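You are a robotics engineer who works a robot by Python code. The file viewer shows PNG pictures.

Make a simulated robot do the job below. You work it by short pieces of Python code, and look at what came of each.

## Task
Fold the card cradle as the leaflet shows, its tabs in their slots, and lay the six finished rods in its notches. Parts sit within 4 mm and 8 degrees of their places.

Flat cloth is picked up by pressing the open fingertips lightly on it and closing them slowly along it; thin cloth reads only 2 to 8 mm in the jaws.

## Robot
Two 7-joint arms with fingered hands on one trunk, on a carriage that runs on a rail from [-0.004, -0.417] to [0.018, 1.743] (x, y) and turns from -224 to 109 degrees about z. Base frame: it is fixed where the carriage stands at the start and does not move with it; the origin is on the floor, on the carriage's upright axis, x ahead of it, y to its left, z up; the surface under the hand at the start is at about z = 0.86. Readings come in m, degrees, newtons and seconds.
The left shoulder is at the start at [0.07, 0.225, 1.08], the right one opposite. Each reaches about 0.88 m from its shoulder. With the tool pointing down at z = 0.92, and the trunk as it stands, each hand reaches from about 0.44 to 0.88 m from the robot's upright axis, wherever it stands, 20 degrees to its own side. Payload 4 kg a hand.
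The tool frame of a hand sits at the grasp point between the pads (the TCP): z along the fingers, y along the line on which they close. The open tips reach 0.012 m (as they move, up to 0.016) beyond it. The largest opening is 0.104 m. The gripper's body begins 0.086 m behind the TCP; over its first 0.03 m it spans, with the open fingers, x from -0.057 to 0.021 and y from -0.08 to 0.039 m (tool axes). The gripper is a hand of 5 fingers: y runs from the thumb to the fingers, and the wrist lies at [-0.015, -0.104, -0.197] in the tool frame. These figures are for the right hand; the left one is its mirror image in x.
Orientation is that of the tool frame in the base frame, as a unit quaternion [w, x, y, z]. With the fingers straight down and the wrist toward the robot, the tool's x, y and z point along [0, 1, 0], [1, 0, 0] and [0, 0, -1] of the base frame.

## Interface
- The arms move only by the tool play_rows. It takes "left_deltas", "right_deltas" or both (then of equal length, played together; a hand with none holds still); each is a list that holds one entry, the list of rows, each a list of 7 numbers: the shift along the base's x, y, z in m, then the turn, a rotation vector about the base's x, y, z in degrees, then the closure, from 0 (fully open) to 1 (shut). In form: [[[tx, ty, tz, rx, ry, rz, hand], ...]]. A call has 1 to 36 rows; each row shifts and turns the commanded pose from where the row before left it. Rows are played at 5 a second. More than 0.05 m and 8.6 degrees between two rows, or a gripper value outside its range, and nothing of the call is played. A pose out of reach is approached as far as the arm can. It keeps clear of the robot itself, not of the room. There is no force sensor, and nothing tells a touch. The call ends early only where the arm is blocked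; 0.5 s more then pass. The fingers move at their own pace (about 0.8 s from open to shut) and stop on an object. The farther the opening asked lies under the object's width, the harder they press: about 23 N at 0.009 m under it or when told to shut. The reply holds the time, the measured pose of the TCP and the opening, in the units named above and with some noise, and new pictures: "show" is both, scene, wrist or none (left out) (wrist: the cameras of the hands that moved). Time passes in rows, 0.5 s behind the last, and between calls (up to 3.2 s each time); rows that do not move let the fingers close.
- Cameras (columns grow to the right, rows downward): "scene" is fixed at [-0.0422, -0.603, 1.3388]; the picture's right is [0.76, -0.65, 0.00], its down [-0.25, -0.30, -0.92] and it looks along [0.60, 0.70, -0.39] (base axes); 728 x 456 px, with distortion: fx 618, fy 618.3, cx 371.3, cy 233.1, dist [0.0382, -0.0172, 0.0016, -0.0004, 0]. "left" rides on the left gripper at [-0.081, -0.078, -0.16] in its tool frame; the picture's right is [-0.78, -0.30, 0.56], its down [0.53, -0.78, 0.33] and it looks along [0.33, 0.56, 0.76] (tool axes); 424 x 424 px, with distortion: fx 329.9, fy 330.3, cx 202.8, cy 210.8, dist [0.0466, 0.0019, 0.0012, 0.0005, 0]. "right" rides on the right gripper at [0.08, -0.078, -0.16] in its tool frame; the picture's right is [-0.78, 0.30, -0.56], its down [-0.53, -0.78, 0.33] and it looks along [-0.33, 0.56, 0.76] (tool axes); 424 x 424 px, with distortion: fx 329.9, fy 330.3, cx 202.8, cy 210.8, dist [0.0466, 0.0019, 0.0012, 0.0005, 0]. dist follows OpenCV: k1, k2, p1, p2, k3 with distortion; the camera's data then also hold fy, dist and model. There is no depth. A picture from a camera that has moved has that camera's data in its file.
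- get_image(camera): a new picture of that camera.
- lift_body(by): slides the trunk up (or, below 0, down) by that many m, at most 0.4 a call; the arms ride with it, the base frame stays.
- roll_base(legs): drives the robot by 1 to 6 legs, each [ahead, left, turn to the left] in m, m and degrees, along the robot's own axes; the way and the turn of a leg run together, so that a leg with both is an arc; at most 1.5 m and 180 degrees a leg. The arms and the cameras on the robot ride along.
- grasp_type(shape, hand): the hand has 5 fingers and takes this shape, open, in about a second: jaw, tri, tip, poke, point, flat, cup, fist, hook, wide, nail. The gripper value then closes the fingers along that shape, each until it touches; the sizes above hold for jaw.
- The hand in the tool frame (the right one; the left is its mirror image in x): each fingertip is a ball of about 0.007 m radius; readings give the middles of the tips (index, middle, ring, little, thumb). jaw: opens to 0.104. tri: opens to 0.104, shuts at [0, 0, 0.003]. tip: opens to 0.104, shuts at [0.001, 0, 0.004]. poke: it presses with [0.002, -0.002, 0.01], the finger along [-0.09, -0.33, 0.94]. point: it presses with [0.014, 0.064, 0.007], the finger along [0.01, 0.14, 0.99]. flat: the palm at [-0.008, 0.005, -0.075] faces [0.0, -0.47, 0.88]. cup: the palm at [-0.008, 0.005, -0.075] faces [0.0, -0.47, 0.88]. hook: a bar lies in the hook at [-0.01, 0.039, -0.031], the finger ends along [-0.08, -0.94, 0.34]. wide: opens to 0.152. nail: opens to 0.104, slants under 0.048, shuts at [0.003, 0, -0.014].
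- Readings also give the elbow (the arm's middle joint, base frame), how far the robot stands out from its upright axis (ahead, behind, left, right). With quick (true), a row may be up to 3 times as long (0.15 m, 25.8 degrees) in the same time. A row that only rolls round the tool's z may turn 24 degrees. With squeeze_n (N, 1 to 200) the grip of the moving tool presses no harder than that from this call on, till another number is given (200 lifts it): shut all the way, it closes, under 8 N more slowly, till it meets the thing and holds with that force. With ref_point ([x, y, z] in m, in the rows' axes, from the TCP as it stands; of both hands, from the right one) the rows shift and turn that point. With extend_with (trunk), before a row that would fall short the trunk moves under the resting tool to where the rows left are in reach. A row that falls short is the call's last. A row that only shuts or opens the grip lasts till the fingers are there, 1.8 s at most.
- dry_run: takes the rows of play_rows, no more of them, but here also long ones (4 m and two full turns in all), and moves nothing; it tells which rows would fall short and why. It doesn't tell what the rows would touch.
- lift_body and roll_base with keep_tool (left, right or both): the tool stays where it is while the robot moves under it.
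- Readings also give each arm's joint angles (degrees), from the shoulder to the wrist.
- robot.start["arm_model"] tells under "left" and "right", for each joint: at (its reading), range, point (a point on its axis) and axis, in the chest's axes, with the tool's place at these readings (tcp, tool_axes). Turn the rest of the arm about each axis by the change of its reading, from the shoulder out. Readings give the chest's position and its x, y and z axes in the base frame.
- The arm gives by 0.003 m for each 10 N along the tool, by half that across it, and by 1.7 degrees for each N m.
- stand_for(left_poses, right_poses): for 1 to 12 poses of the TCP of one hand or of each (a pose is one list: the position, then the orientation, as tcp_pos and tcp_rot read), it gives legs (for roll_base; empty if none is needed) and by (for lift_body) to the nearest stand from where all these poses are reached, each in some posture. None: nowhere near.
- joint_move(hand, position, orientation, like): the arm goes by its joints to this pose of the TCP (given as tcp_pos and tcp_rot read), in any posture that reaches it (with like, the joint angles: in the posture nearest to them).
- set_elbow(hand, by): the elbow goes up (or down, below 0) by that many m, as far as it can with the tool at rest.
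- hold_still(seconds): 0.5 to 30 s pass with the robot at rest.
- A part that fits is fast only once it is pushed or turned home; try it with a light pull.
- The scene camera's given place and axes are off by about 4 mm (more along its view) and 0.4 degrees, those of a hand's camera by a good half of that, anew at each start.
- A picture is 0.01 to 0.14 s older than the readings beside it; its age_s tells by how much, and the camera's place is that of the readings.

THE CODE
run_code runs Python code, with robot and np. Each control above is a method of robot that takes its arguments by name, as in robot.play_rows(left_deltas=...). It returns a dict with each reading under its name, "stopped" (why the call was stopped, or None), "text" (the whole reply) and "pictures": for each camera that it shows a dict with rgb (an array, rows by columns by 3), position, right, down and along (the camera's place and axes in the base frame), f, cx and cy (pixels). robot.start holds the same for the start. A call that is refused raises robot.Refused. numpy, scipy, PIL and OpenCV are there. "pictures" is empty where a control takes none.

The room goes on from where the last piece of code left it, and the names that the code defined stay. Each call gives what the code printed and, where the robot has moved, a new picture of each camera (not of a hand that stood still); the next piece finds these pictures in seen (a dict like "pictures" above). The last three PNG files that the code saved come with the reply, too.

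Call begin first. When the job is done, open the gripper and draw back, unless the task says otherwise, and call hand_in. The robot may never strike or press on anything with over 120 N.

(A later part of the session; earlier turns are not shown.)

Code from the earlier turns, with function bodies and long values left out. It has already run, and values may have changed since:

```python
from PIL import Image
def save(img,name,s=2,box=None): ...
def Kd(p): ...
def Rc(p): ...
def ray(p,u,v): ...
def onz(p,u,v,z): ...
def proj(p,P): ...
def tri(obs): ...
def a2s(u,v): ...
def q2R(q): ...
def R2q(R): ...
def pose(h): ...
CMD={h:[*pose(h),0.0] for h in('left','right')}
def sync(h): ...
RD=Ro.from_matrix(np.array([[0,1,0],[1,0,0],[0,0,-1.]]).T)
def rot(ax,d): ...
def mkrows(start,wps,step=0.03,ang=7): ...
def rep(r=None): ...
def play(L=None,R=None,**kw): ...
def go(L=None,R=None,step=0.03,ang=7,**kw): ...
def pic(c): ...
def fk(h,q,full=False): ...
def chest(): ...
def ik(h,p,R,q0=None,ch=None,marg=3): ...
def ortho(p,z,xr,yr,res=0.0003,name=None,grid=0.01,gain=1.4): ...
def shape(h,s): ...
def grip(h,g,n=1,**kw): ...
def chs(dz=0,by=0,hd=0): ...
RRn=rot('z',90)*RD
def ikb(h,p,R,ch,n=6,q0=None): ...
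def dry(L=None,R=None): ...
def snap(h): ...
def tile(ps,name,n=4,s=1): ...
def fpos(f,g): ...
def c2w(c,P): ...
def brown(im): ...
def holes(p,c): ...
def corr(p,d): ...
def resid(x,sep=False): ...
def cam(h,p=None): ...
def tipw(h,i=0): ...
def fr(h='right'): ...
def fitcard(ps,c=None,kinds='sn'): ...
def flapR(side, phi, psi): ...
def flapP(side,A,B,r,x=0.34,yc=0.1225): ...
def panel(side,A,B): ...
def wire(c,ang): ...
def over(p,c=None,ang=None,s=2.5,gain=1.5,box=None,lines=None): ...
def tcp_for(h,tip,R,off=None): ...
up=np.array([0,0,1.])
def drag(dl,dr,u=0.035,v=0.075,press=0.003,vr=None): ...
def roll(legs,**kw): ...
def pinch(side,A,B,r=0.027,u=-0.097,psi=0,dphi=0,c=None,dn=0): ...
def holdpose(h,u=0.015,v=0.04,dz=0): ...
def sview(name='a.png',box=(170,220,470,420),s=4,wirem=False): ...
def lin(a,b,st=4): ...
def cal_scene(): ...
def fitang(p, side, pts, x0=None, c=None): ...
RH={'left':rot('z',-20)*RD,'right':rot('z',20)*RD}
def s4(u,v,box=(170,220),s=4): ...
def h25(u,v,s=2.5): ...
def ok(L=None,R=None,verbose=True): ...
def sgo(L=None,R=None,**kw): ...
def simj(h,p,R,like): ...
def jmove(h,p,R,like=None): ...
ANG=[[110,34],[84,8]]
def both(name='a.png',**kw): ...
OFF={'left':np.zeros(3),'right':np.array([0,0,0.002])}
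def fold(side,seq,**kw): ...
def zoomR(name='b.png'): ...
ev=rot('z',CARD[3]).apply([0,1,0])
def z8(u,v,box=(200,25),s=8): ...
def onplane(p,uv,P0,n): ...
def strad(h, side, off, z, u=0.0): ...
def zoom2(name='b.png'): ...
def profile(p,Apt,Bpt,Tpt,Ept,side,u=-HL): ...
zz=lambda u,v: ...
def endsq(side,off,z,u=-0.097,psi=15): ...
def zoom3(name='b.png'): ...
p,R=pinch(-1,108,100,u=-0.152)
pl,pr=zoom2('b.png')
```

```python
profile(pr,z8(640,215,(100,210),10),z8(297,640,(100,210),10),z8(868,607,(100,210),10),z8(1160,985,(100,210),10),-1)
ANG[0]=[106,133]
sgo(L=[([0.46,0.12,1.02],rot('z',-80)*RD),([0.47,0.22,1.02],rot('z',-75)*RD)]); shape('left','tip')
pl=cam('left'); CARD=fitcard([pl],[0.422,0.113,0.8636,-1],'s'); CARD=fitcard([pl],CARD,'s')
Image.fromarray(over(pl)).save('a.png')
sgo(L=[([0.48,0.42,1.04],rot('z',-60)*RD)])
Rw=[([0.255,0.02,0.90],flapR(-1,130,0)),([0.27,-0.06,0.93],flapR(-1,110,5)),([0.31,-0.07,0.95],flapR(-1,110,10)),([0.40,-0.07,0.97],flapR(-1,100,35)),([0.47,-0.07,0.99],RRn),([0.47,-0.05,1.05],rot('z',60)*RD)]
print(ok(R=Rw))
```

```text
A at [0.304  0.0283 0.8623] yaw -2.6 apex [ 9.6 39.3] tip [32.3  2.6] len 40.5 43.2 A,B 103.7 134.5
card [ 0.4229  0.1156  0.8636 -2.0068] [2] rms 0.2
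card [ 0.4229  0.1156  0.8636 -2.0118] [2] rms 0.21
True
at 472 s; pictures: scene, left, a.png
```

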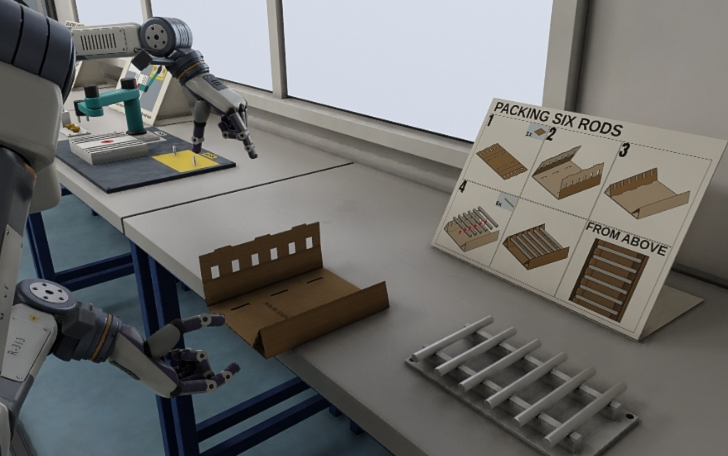

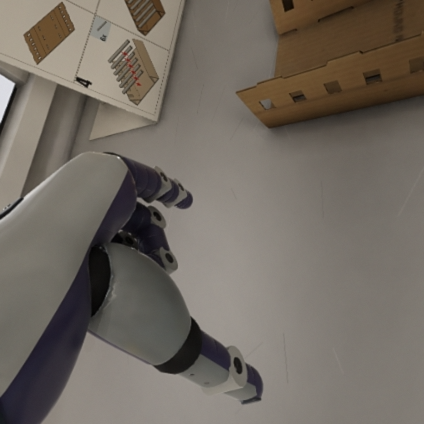

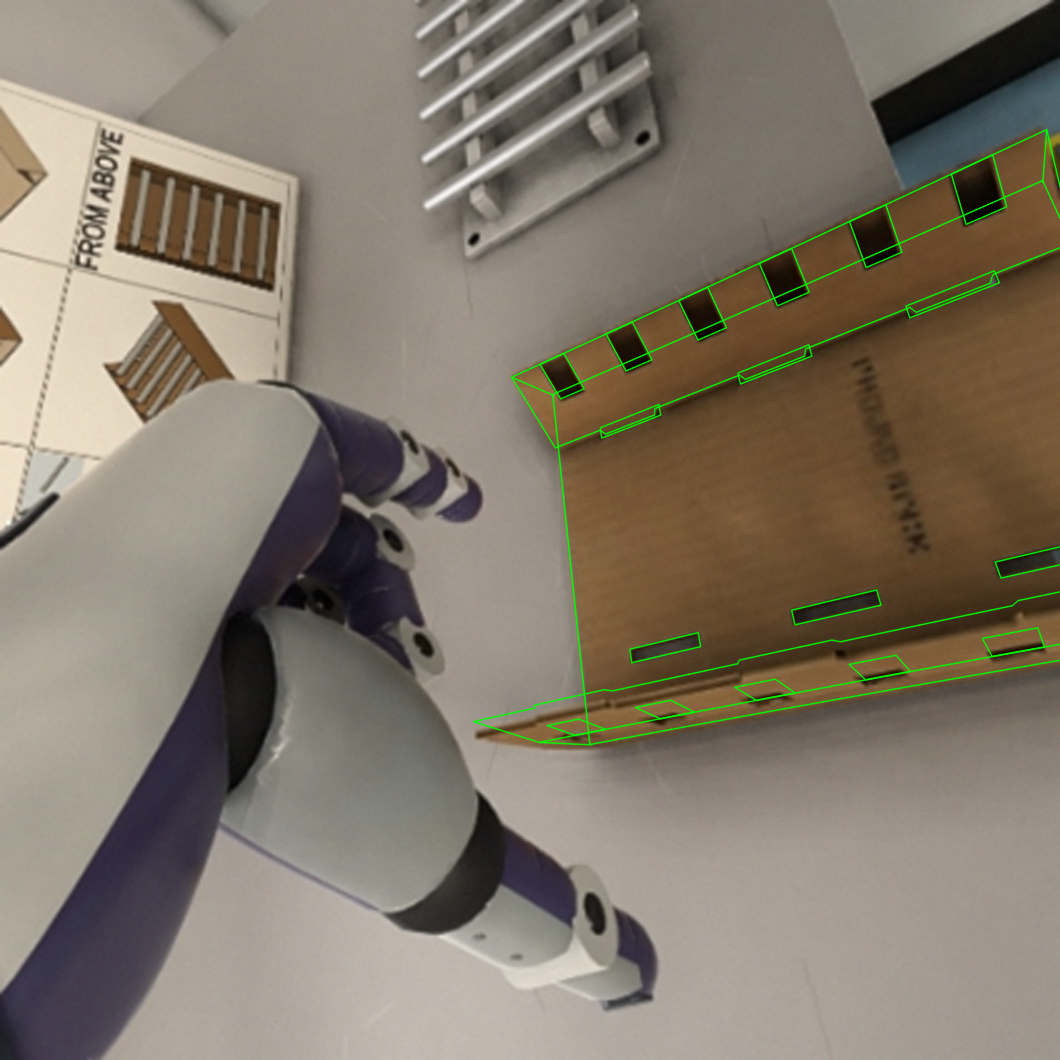

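```python
ANG[1]=[81,6]
sgo(R=Rw); rep()
pj,Rj=np.array([0.47,0.06,1.08]),rot('z',30)*RD
qj=simj('right',pj,Rj,[50,50,-40,125,60,-88,25])
```

```text
left [0.4792 0.4221 1.0388] err mm [-0.8  2.1 -1.2] deg [ 0.3 -0.2  0.1] w 0.0918 J [63.8, 64.4, -66.8, 118.2, 85.7, -58.0, -10.0]
right [ 0.4711 -0.0512  1.0471] err mm [ 1.1 -1.2 -2.9] deg [ 0.5 -0.3 -0.6] w 0.0503 J [-34.9, 123.6, 10.9, 114.1, -32.9, 25.8, 120.7]
t 481.9 stopped None
[ 46.  52. -39. 130.  59. -84.  30.] 8.253961655423653e-06
0.0 tcp [ 0.47 -0.05  1.05] wrist [ 0.43 -0.15  1.24] elbow [ 0.2  -0.27  1.43] cam [ 0.36 -0.08  1.21]
0.12 tcp [ 0.52 -0.07  1.09] wrist [ 0.41 -0.18  1.25] elbow [ 0.15 -0.3   1.4 ] cam [ 0.37 -0.09  1.21]
0.25 tcp [ 0.55 -0.1   1.13] wrist [ 0.38 -0.2   1.25] elbow [ 0.11 -0.32  1.36] cam [ 0.38 -0.1   1.22]
0.38 tcp [ 0.57 -0.13  1.15] wrist [ 0.37 -0.19  1.24] elbow [ 0.09 -0.33  1.32] cam [ 0.39 -0.09  1.22]
0.5 tcp [ 0.57 -0.15  1.14] wrist [ 0.37 -0.18  1.23] elbow [ 0.09 -0.33  1.26] cam [ 0.41 -0.08  1.22]
0.62 tcp [ 0.57 -0.13  1.11] wrist [ 0.38 -0.15  1.23] elbow [ 0.11 -0.33  1.22] cam [ 0.42 -0.05  1.21]
0.75 tcp [ 0.55 -0.08  1.09] wrist [ 0.38 -0.11  1.23] elbow [ 0.14 -0.31  1.18] cam [ 0.42 -0.01  1.21]
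0.88 tcp [ 0.52 -0.01  1.08] wrist [ 0.39 -0.06  1.25] elbow [ 0.19 -0.29  1.15] cam [0.4  0.04 1.22]
1.0 tcp [0.47 0.06 1.08] wrist [ 0.39 -0.01  1.28] elbow [ 0.24 -0.25  1.14] cam [0.36 0.09 1.24]
at 482 s; pictures: scene, right
```

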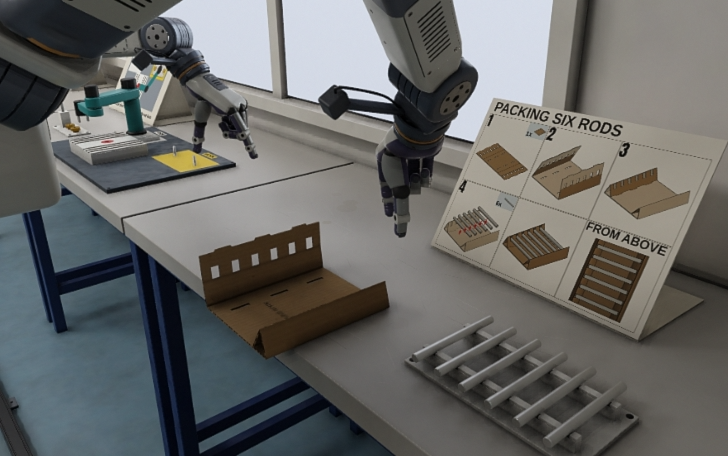

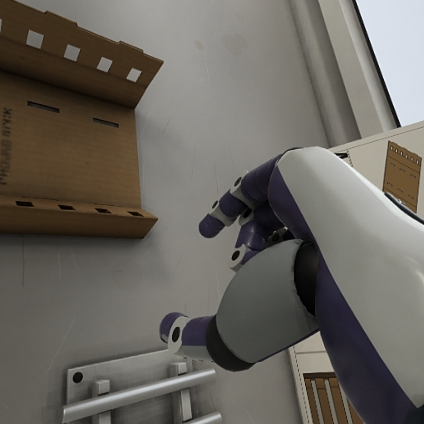

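```python
jmove('right',pj,Rj,qj)
sgo(L=[([0.48,0.50,1.02],rot('z',-70)*RD)])
roll([[-0.002,-0.238,0]]); rep()
sgo(R=[([0.47,-0.02,1.02],rot('z',60)*RD,0.0)])
pl,pr=cam('left'),cam('right'); CARD=fitcard([pl,pr],CARD,'s')
p,R=pinch(1,81,6,u=-0.15); R0f=flapR(1,0,0)
Lw=[([0.33,0.335,1.0],rot('y',-45)*RD,0.6),([0.275,0.295,0.93],R0f),([0.268,0.25,0.928],flapR(1,50,0)),(p,R)]
print(p,ok(L=Lw+[pinch(1,A,B) for A,B in [(81,6),(120,4),(155,4),(112,40),(106,100),(104,125)]]))
both()
```

```text
left [0.4797 0.4203 1.038 ] err mm [-0.3  0.3 -2. ] deg [ 0.3 -0.2  0.1] w 0.0918 J [63.7, 64.3, -66.3, 118.3, 85.8, -58.5, -9.9]
right [0.4707 0.0597 1.0794] err mm [0. 0. 0.] deg [0. 0. 0.] w 0.0503 J [46.7, 52.1, -38.9, 130.0, 59.0, -84.4, 29.7]
t 487.4 stopped None
[-0.0005, -0.0014, 0.1] [0.0012, 0.0014, 1.2766] None
left [0.4774 0.2739 1.0164] err mm [0. 0. 0.] deg [0. 0. 0.] w 0.0918 J [58.7, 71.7, -63.5, 108.9, 103.0, -60.0, -41.1]
right [ 0.469  -0.17    1.0809] err mm [0. 0. 0.] deg [0. 0. 0.] w 0.0503 J [46.7, 52.2, -38.8, 130.0, 59.2, -84.4, 29.7]
t 491.3 stopped None
card [ 0.4232  0.1164  0.8636 -1.8522] [2] rms 0.14
[0.2724 0.2175 0.9329] True
at 497 s; pictures: scene, right, left, a.png
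```

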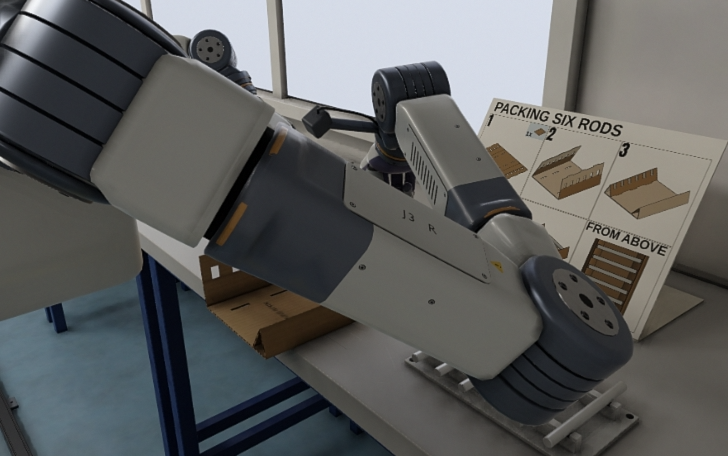

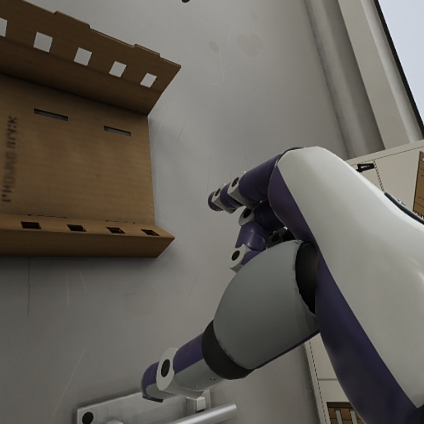

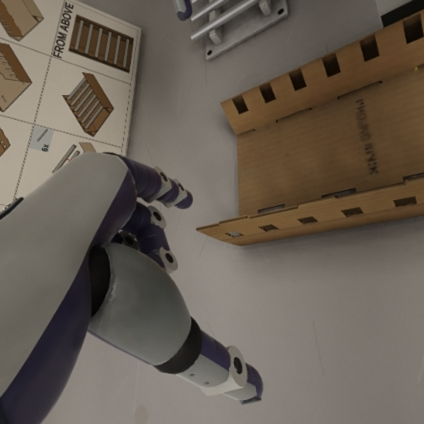

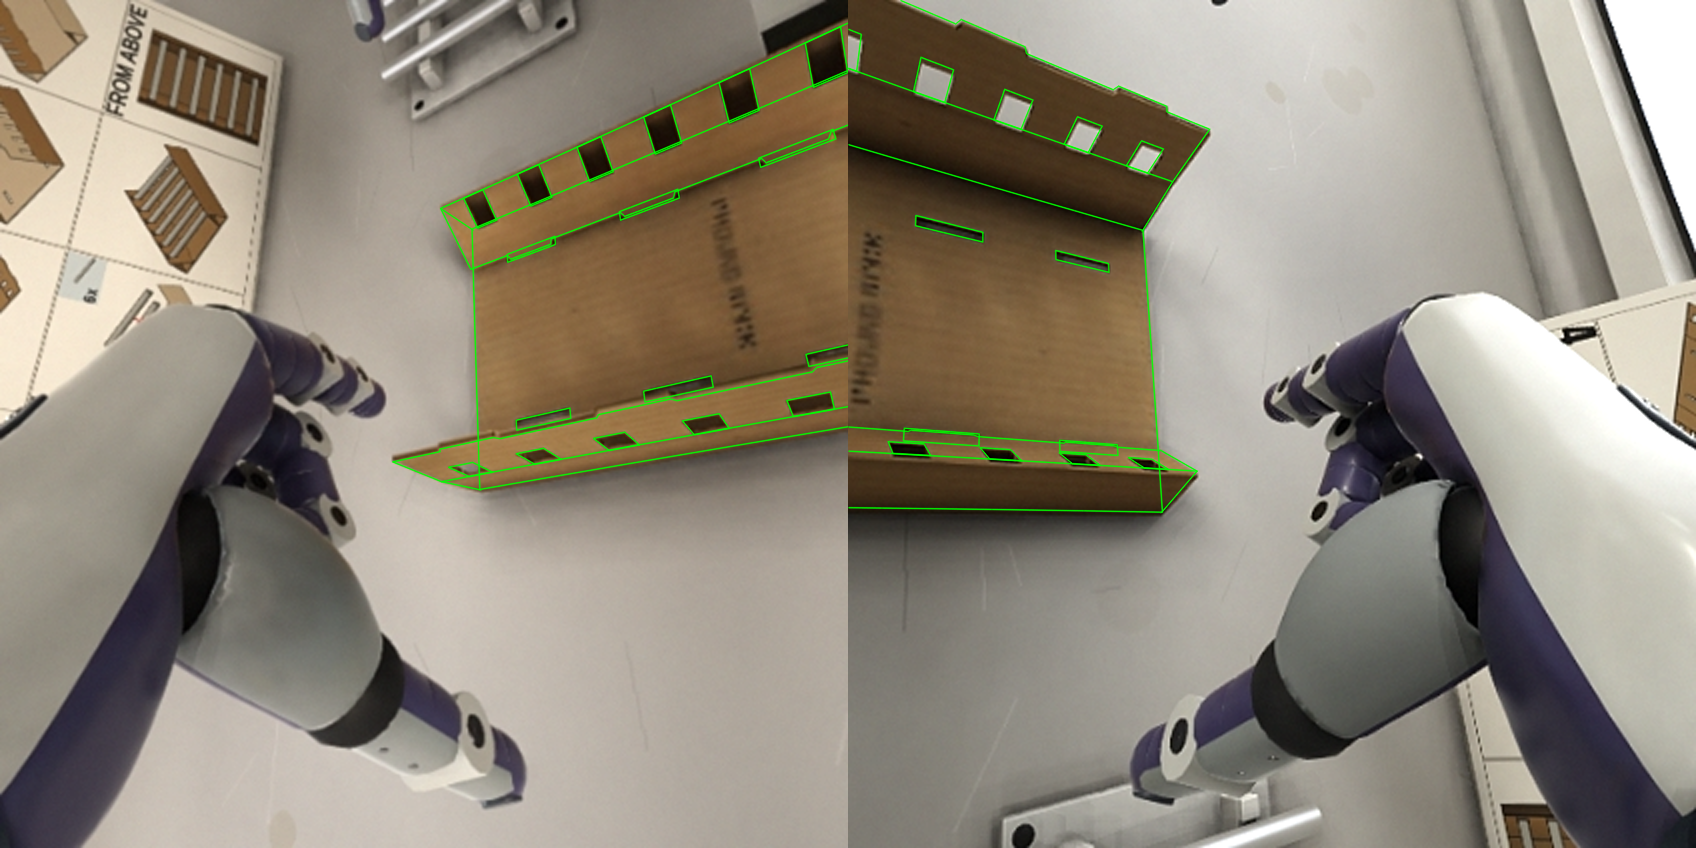

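```python
sgo(L=Lw); rep()
RH['right']=rot('z',CARD[3])*RD
sgo(R=[holdpose('right',u=0.012,v=-0.012,dz=0.13)])
sgo(R=[holdpose('right',u=0.012,v=-0.012,dz=0.015)],step=0.015); go(R=[holdpose('right',u=0.012,v=-0.012,dz=-0.008)],step=0.005); fr()
sgo(L=[pinch(1,81,6,u=-0.099)],step=0.01); fr('left')
pl,pr=both()
```

```text
left [0.2698 0.2147 0.9317] err mm [-2.6 -2.8 -1.2] deg [0.  0.1 0.1] w 0.0401 J [-9.2, 75.5, -78.4, 122.9, -121.3, -60.9, 54.9]
right [ 0.4706 -0.021   1.0202] err mm [ 0.6 -1.   0.2] deg [-0.2  0.1 -0.3] w 0.0953 J [50.0, 30.8, -53.6, 116.7, 57.5, -78.2, 8.6]
t 506.7 stopped None
r cmd [0.4356 0.128  0.8653] meas [0.4362 0.1282 0.8715] ix [-0.0005, 0.0565, 0.0033] th [-0.0013, -0.0606, 0.0005] W [0.4927 0.1258 0.8685] [0.3756 0.129  0.8707] 0.0953
l cmd [0.3233 0.2158 0.9329] meas [0.3216 0.2127 0.9346] ix [-0.0002, 0.0283, 0.0044] th [0.0003, -0.0293, 0.003] W [0.3251 0.1843 0.9359] [0.3256 0.2419 0.9334] 0.0401
at 517 s; pictures: scene, right, left, a.png
```

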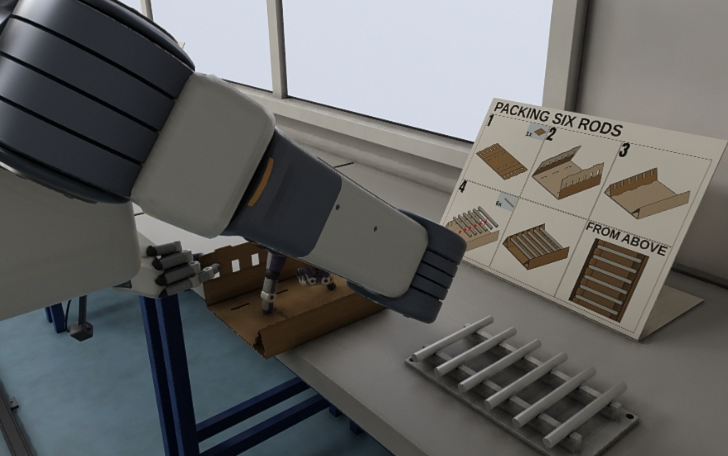

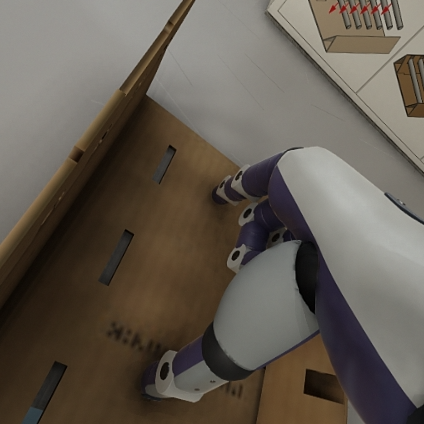

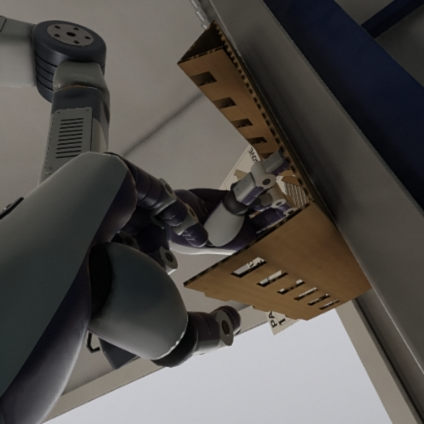

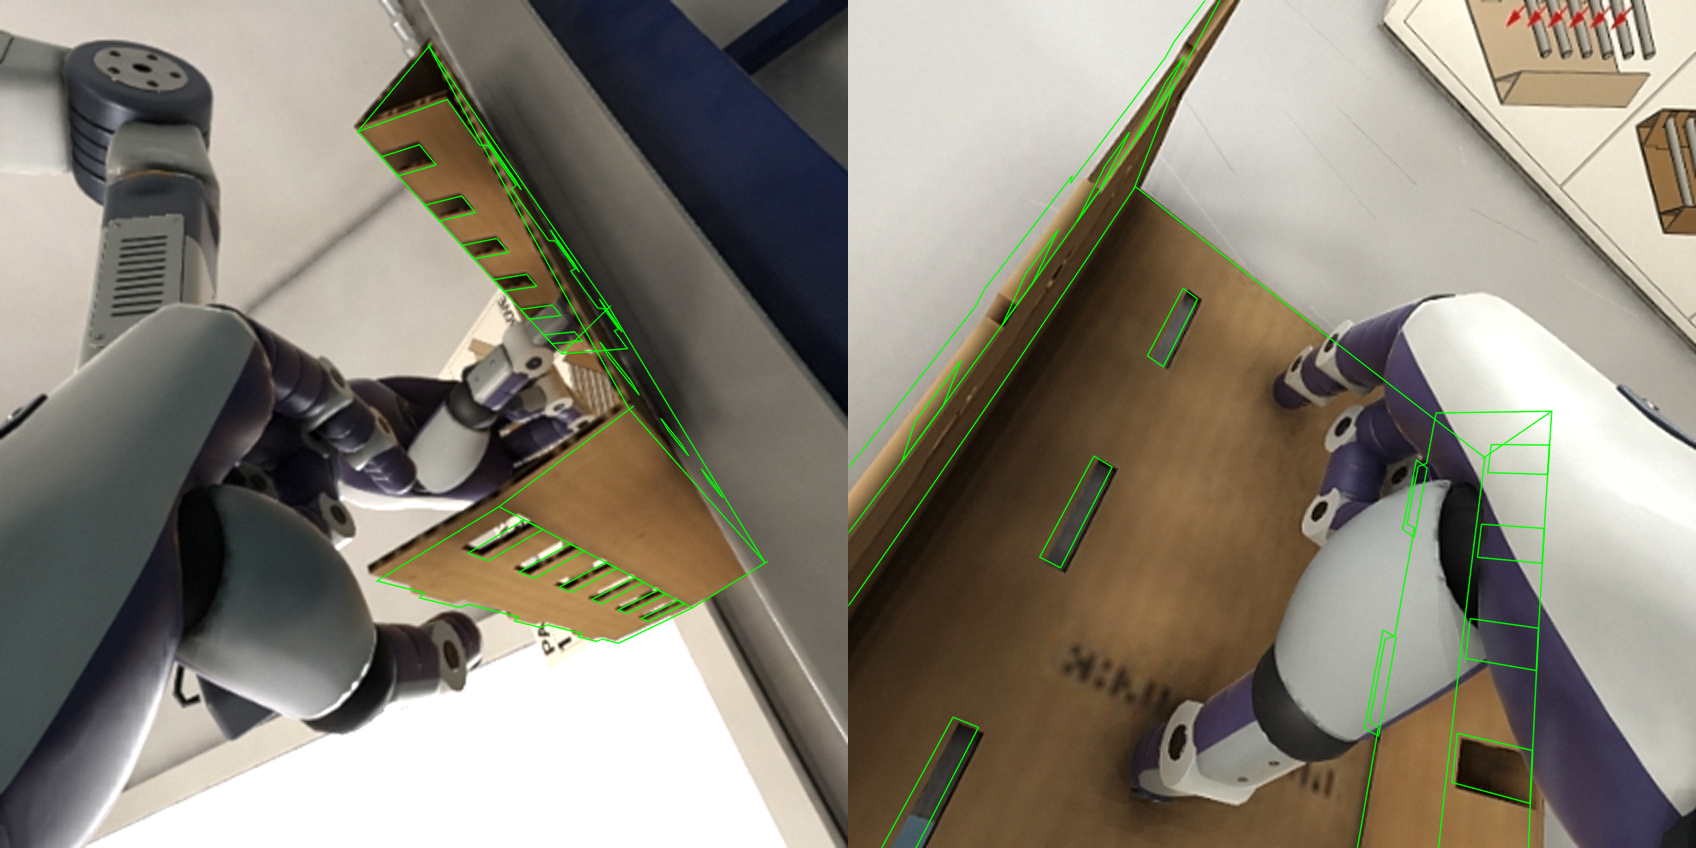

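```python
go(R=[holdpose('right',u=0.012,v=-0.012,dz=0.008)],step=0.005); sgo(R=[holdpose('right',u=0.012,v=0.012,dz=0.008)],step=0.008); go(R=[holdpose('right',u=0.012,v=0.012,dz=-0.008)],step=0.005); fr()
pr=cam('right'); CARD=fitcard([pr],CARD,'s')
go(L=[pinch(1,82,6,u=-0.099)])
grip('left',0.85,1,squeeze_n=15); grip('left',1.0,2); fr('left')
fold(1,lin((82,6),(130,4)),u=-0.099); fr('left'); fr()
ANG[1]=[122,22]; pl,pr=both()
```

```text
r cmd [0.4348 0.104  0.8653] meas [0.4346 0.1017 0.8704] ix [0.0, 0.0596, 0.0015] th [-0.0002, -0.0605, 0.0017] W [0.4942 0.0997 0.8691] [0.3741 0.1036 0.8685] 0.1041
card [ 0.421   0.1149  0.8636 -1.709 ] [2] rms 0.18
l cmd [0.3209 0.2129 0.933 ] meas [0.3195 0.2095 0.933 ] ix [-0.0023, 0.0041, 0.0027] th [0.0005, -0.0086, 0.004] W [0.3221 0.2052 0.9308] [0.3237 0.218  0.9332] 0.0002
l cmd [0.3193 0.1594 0.914 ] meas [0.3177 0.1576 0.9145] ix [-0.0017, 0.0032, 0.0037] th [0.0007, -0.009, 0.0028] W [0.3214 0.1564 0.9111] [0.3206 0.1635 0.9213] 0.0005
r cmd [0.4348 0.104  0.8653] meas [0.4341 0.102  0.8704] ix [0.0003, 0.0579, 0.0016] th [-0.0002, -0.0593, 0.0005] W [0.492  0.1005 0.869 ] [0.3748 0.1036 0.8697] 0.0957
at 529 s; pictures: scene, right, left, a.png
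```

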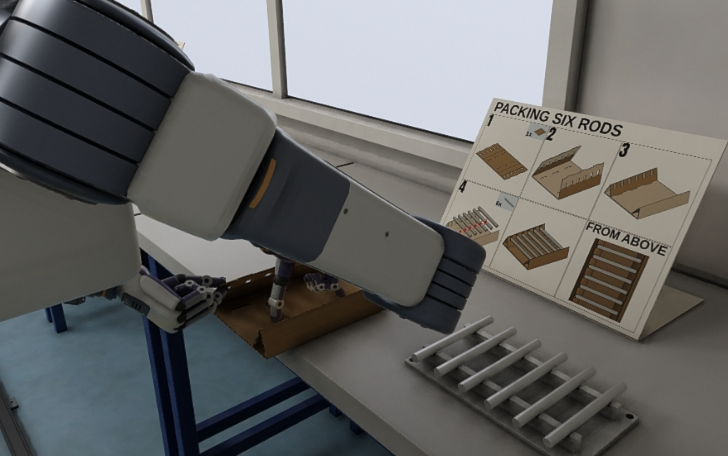

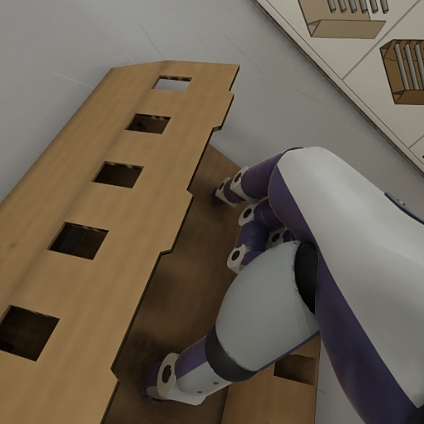

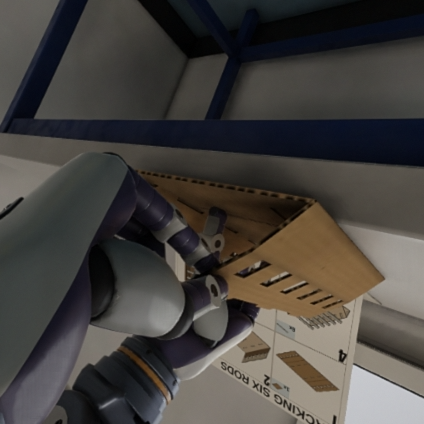

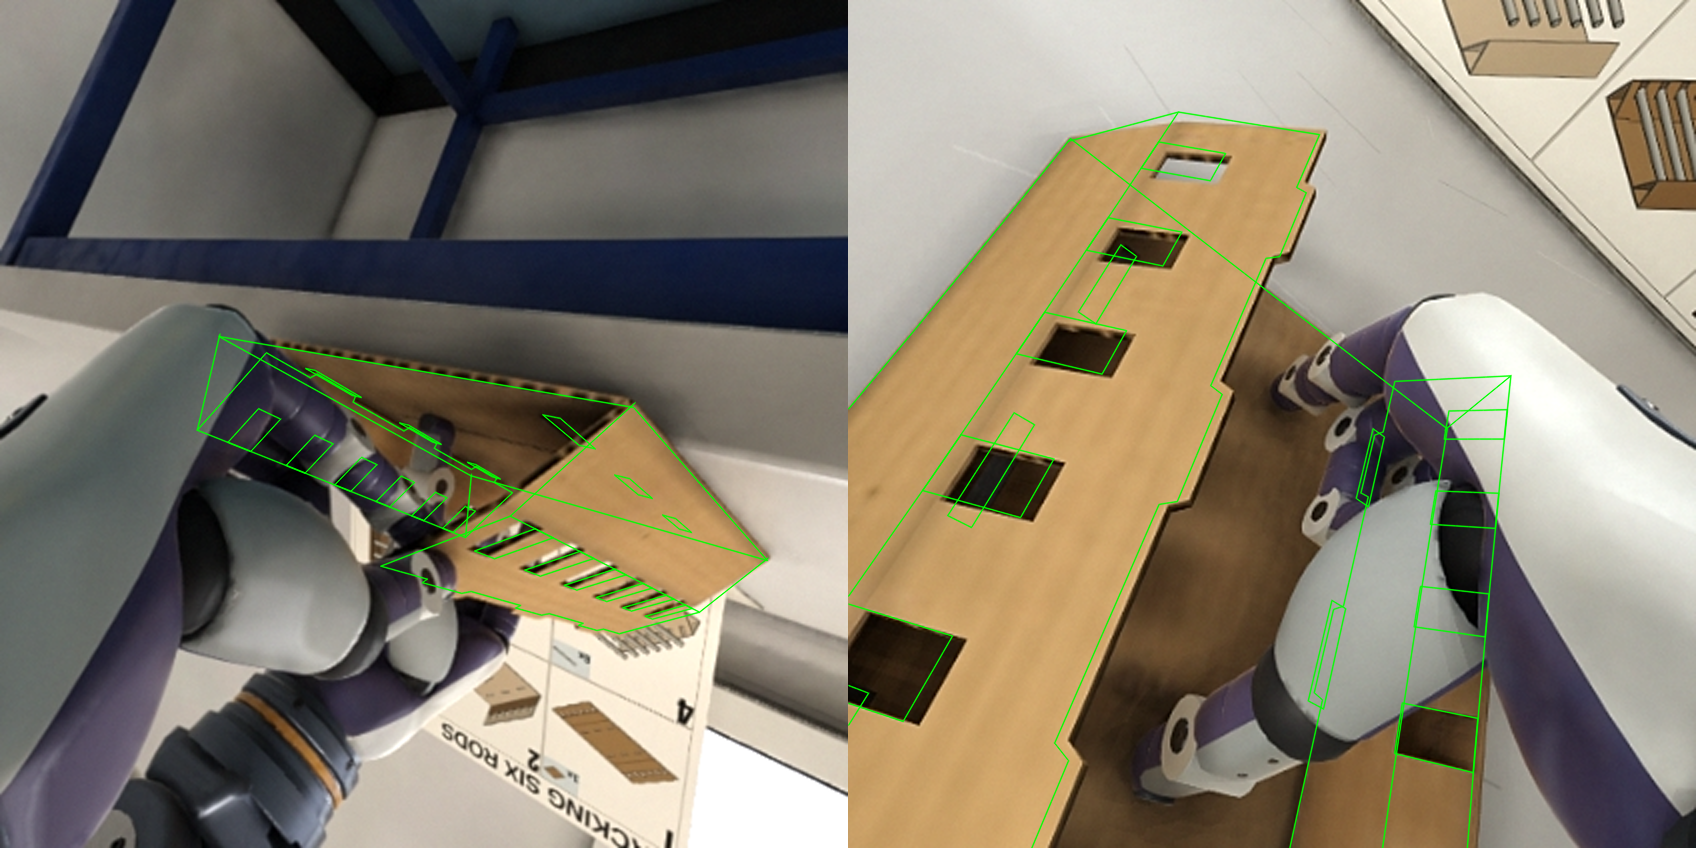

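```python
fold(1,lin((130,4),(157,3)),u=-0.099); fr('left'); fr()
ANG[1]=[145,30]; both('b.png')
robot.hold_still(seconds=1)
fold(1,lin((157,3),(138,45),3)+lin((138,45),(112,90),3)+lin((112,90),(103,110),3),u=-0.099); fr('left'); fr(); rep()
ANG[1]=[103,110]; pl,pr=both()
```

```text
l cmd [0.3188 0.1414 0.8868] meas [0.3158 0.1397 0.8876] ix [-0.003, 0.0022, 0.0027] th [0.0007, -0.009, 0.0028] W [0.3186 0.1417 0.8845] [0.3186 0.142  0.8963] 0.0004
r cmd [0.4348 0.104  0.8653] meas [0.4336 0.1028 0.8704] ix [0.0002, 0.0591, 0.0012] th [-0.0012, -0.0596, 0.0015] W [0.4927 0.1015 0.8691] [0.374  0.1031 0.869 ] 0.0942
l cmd [0.3198 0.1759 0.8873] meas [0.3178 0.173  0.8884] ix [-0.0015, 0.0034, 0.0045] th [-0.0006, -0.0089, 0.002] W [0.3224 0.176  0.8864] [0.3196 0.1686 0.8962] 0.0002
r cmd [0.4348 0.104  0.8653] meas [0.4367 0.1035 0.8721] ix [-0.0008, 0.0519, 0.0039] th [0.0007, -0.0577, 0.0005] W [0.4886 0.1007 0.8688] [0.3791 0.1065 0.8709] 0.0867
left [0.3178 0.173  0.8884] err mm [-2.  -2.9  1.1] deg [-0.2 -0.2 -0.2] w 0.0002 J [0.5, 40.1, -80.9, 126.6, -52.2, -99.3, -119.7]
right [0.4367 0.1035 0.8721] err mm [ 1.9 -0.5  6.8] deg [ 0.4 -0.7 -0.4] w 0.0867 J [54.0, 3.8, -92.8, 98.7, 16.3, -94.9, 96.3]
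t 544.0 stopped None
at 545 s; pictures: scene, right, left, b.png, a.png
```

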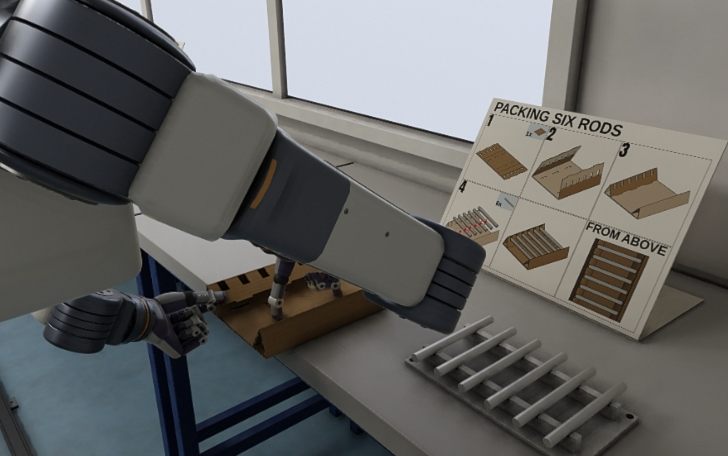

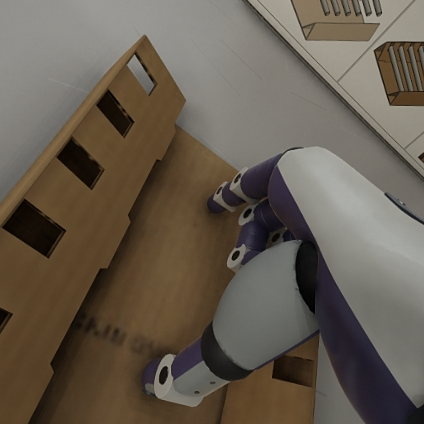

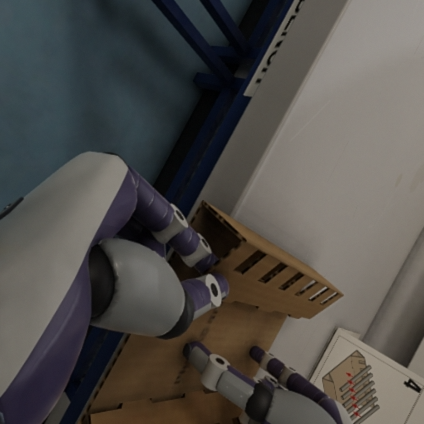

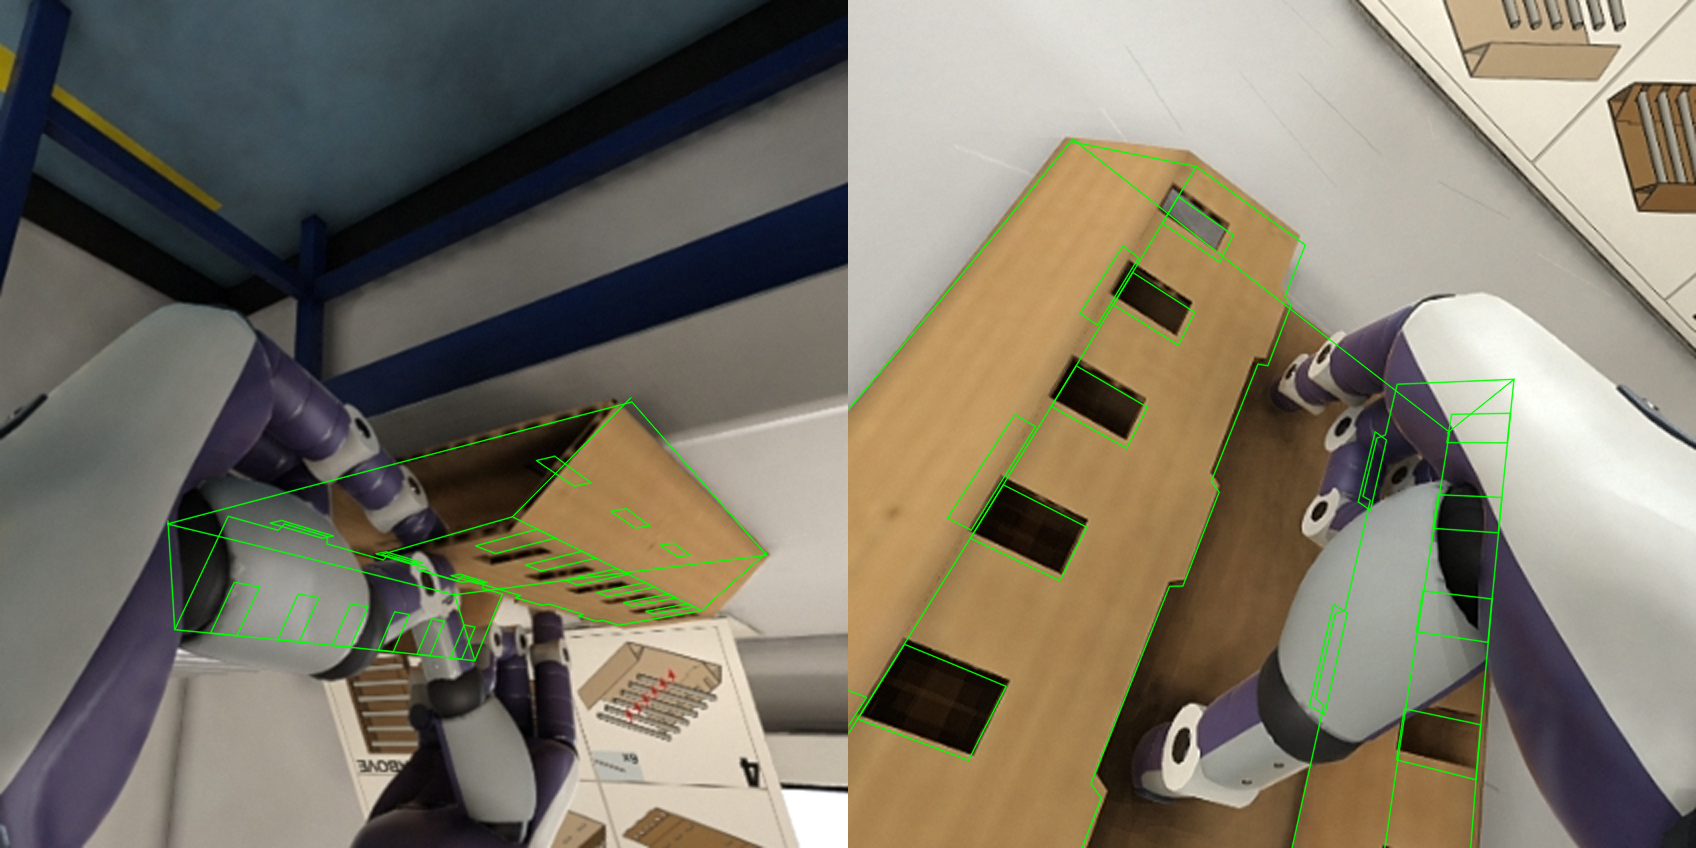

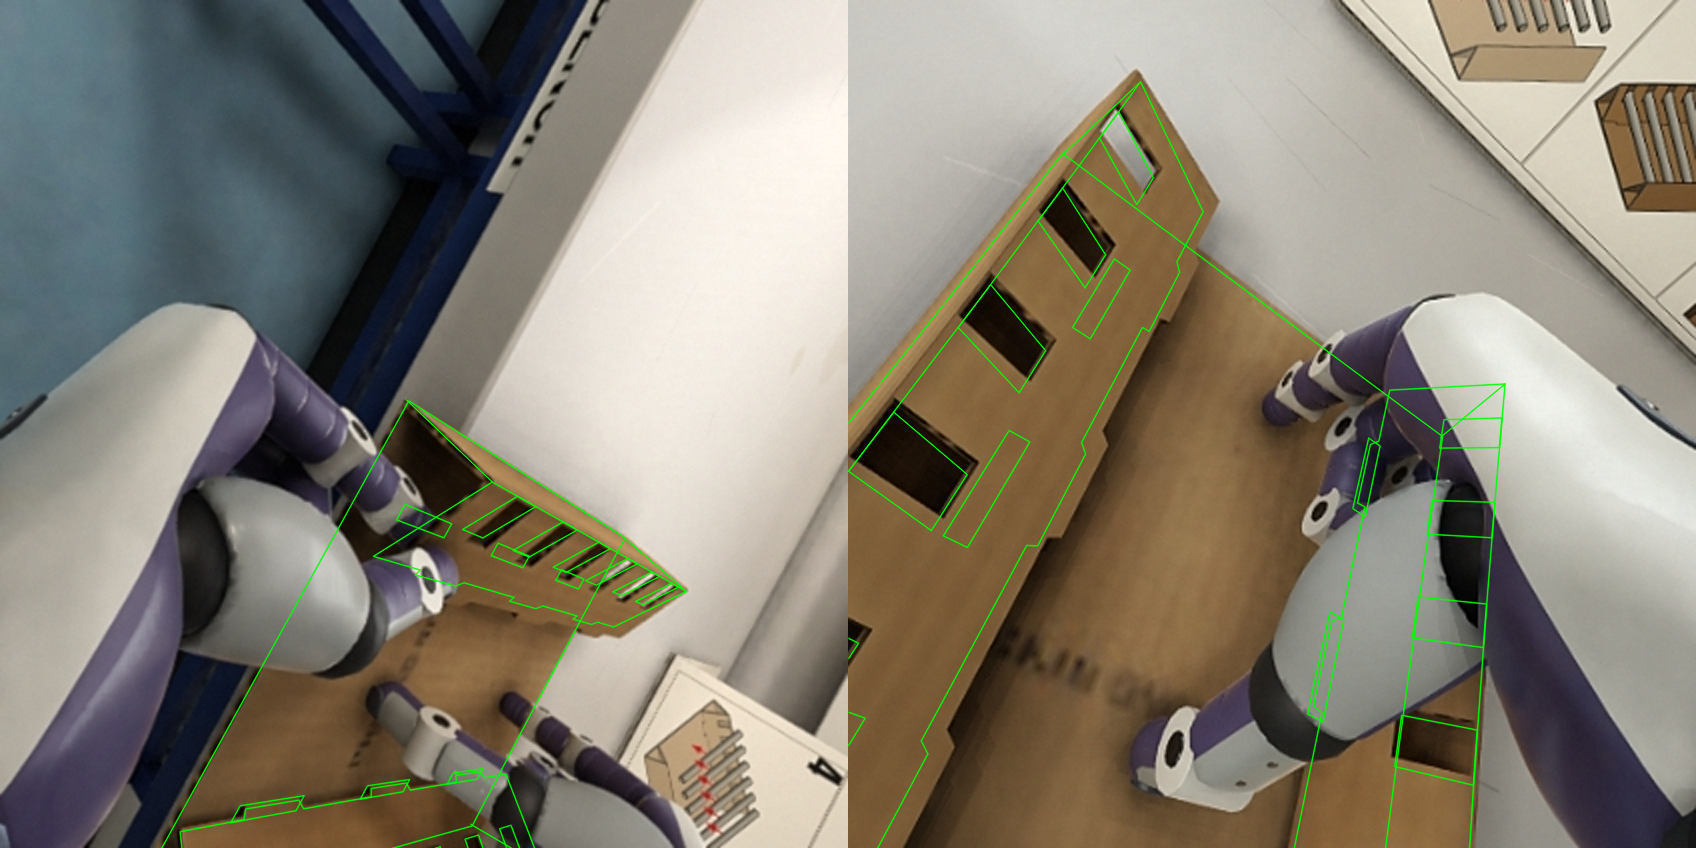

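```python
OFF['left']=np.array([0.001,0.002,-0.001])
print(ok(L=[pinch(1,A,B,u=-0.099) for A,B in [(95,130),(95,140),(106,137)]]))
fold(1,lin((103,110),(95,130),3),u=-0.099); fr('left'); fr()
ANG[1]=[95,128]; both('b.png')
fold(1,lin((95,130),(95,140),2),u=-0.099); fr('left'); fr()
ANG[1]=[95,136]; pl,pr=both()
```

```text
True
l cmd [0.3211 0.1878 0.883 ] meas [0.3187 0.1849 0.8833] ix [-0.0015, 0.0034, 0.0045] th [-0.0006, -0.0089, 0.002] W [0.3233 0.1882 0.882 ] [0.3205 0.179  0.89  ] 0.0002
r cmd [0.4348 0.104  0.8653] meas [0.4367 0.1036 0.8723] ix [0.0008, 0.0517, 0.0041] th [-0.0006, -0.0569, 0.0005] W [0.4884 0.1024 0.8689] [0.3798 0.1053 0.8711] 0.0867
l cmd [0.3212 0.1917 0.8801] meas [0.3191 0.1893 0.8801] ix [-0.0015, 0.0034, 0.0045] th [-0.0006, -0.0089, 0.002] W [0.3237 0.1928 0.8794] [0.3208 0.1823 0.8857] 0.0002
r cmd [0.4348 0.104  0.8653] meas [0.4363 0.1038 0.8722] ix [-0.0003, 0.0516, 0.004] th [0.0007, -0.057, 0.0004] W [0.4879 0.1016 0.8688] [0.3794 0.1066 0.8711] 0.0866
at 553 s; pictures: scene, left, b.png, a.png
```

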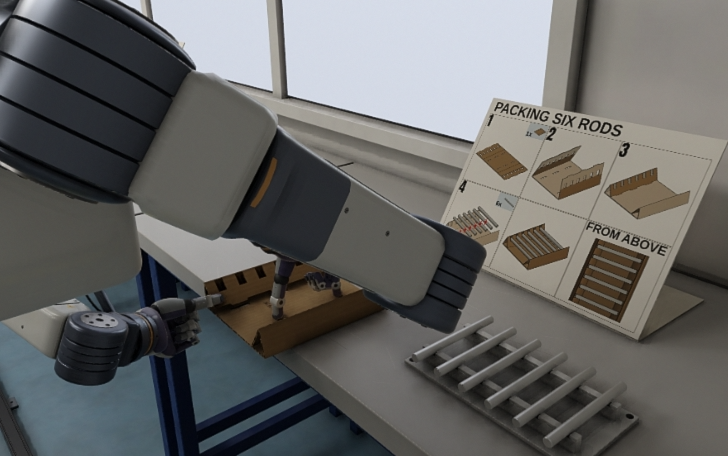

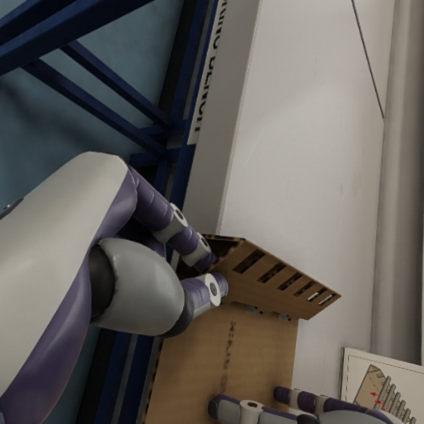

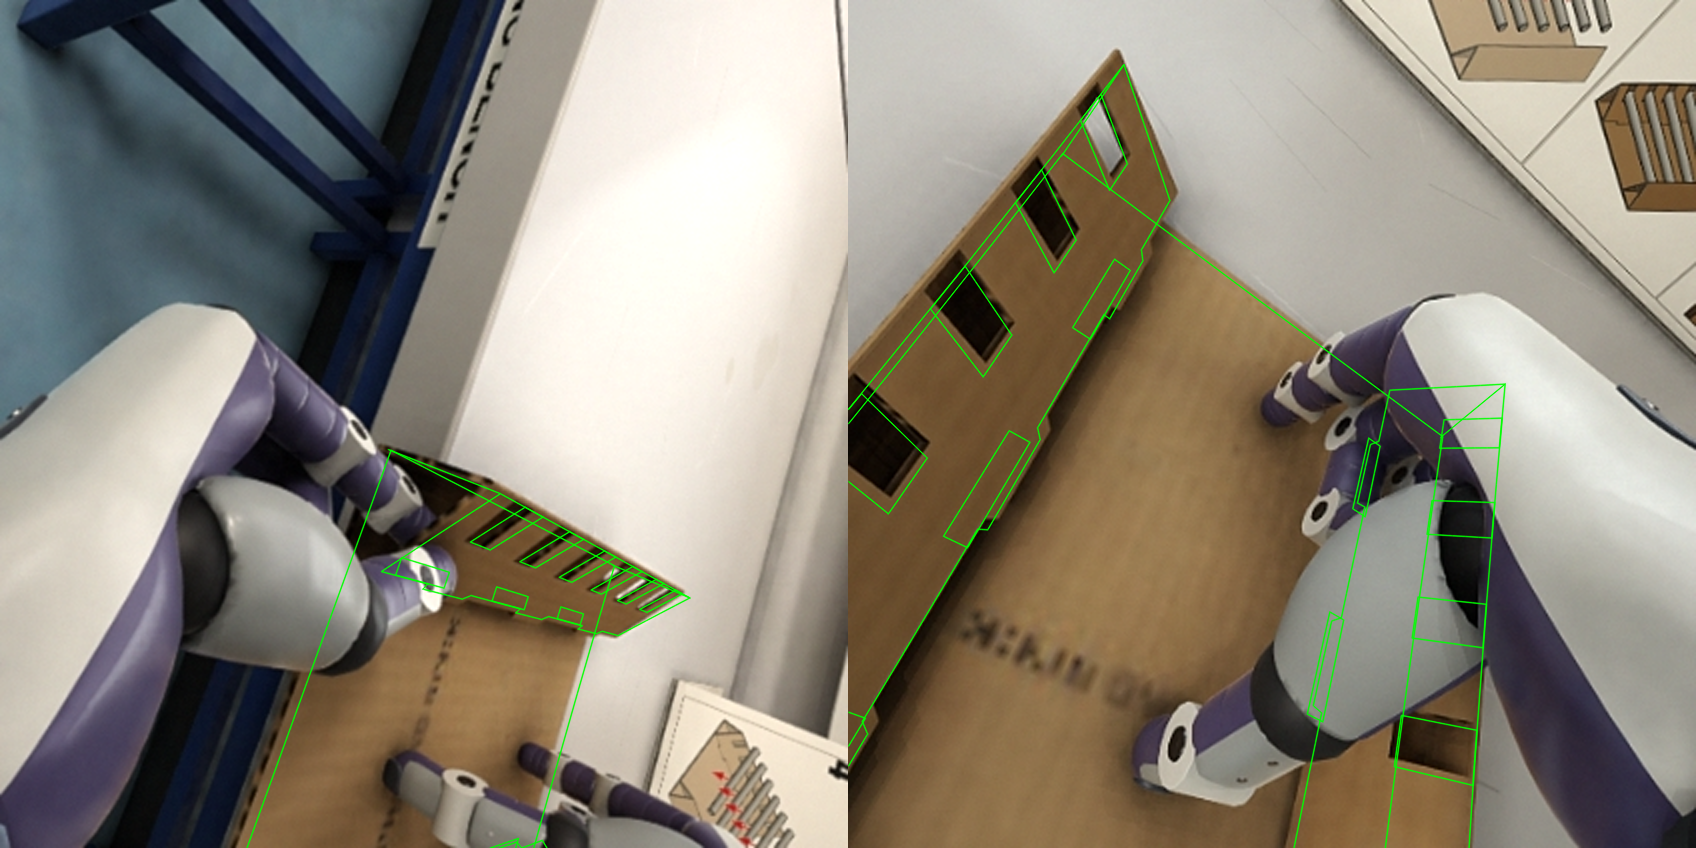

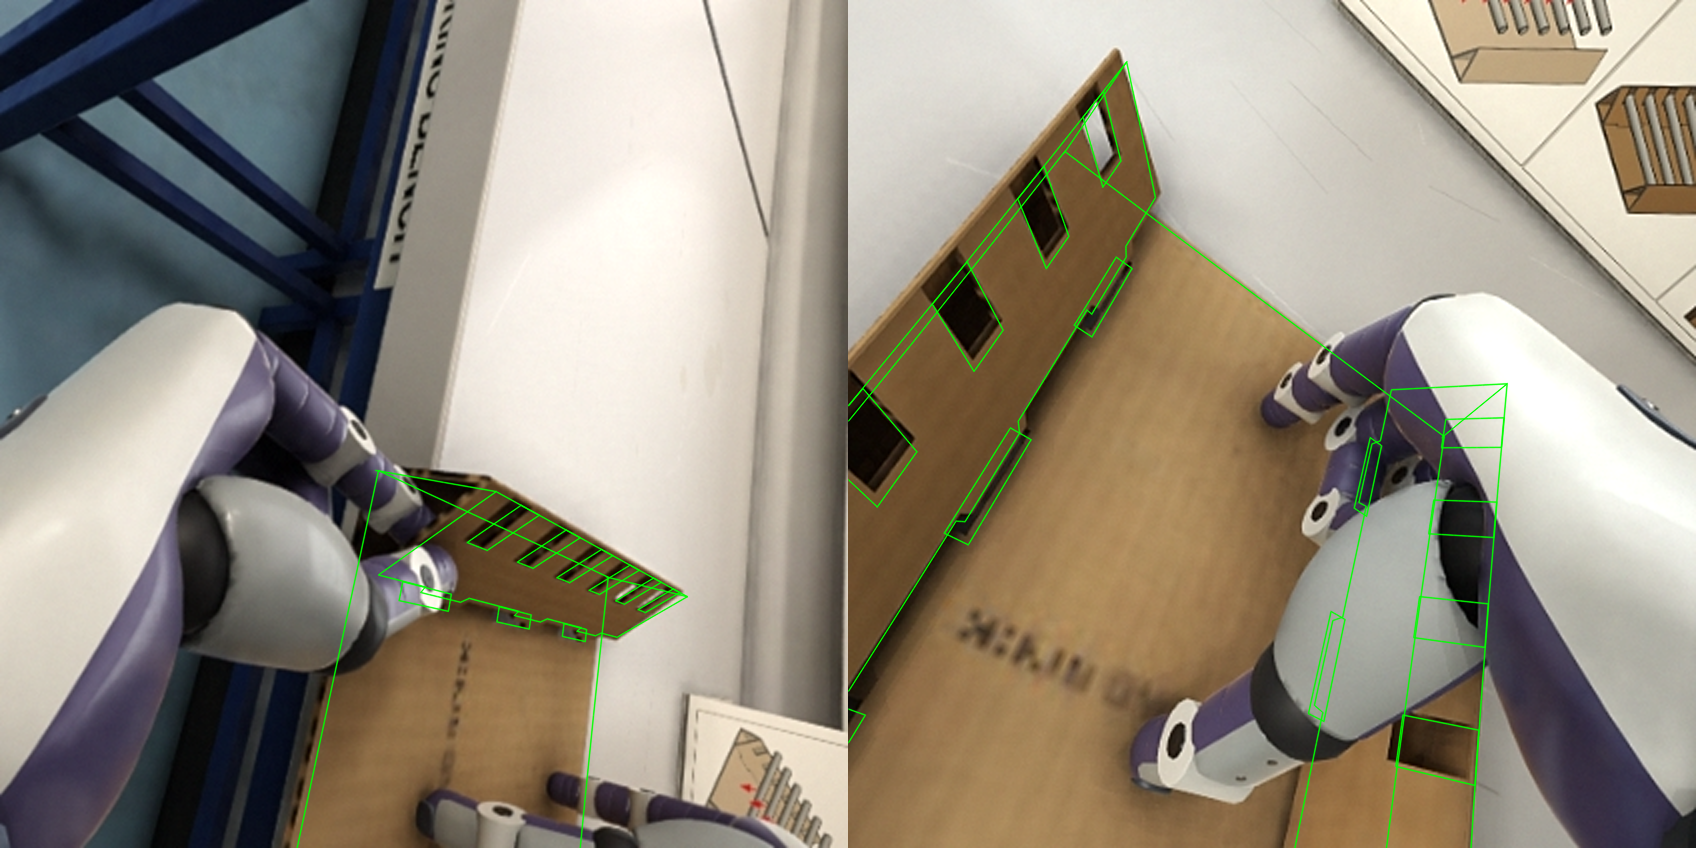

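```python
def zoomL(name='b.png'):
    pl,pr=cam('left'),cam('right')
    Image.fromarray(np.hstack([over(pl,s=4.5,gain=2.3,lines=[],box=(160,180,360,380)),over(pr,s=3,gain=1.8,lines=[],box=(0,10,224,310))])).save(name); return pl,pr
fold(1,lin((95,140),(102,140),2),u=-0.099); fr('left'); zoomL('a.png')
fold(1,lin((102,140),(108,139),2),u=-0.099); fr('left'); pl,pr=zoomL('b.png')
```

```text
l cmd [0.3211 0.1896 0.8777] meas [0.3186 0.1878 0.8768] ix [-0.0026, 0.0045, 0.0044] th [-0.0006, -0.0089, 0.002] W [0.3232 0.1928 0.877 ] [0.3203 0.1802 0.8815] 0.0002
l cmd [0.3211 0.1875 0.8757] meas [0.3188 0.1846 0.8756] ix [-0.0026, 0.0045, 0.0044] th [-0.0006, -0.0089, 0.002] W [0.3234 0.1896 0.8763] [0.3205 0.1766 0.8796] 0.0002
at 560 s; pictures: scene, left, a.png, b.png
```

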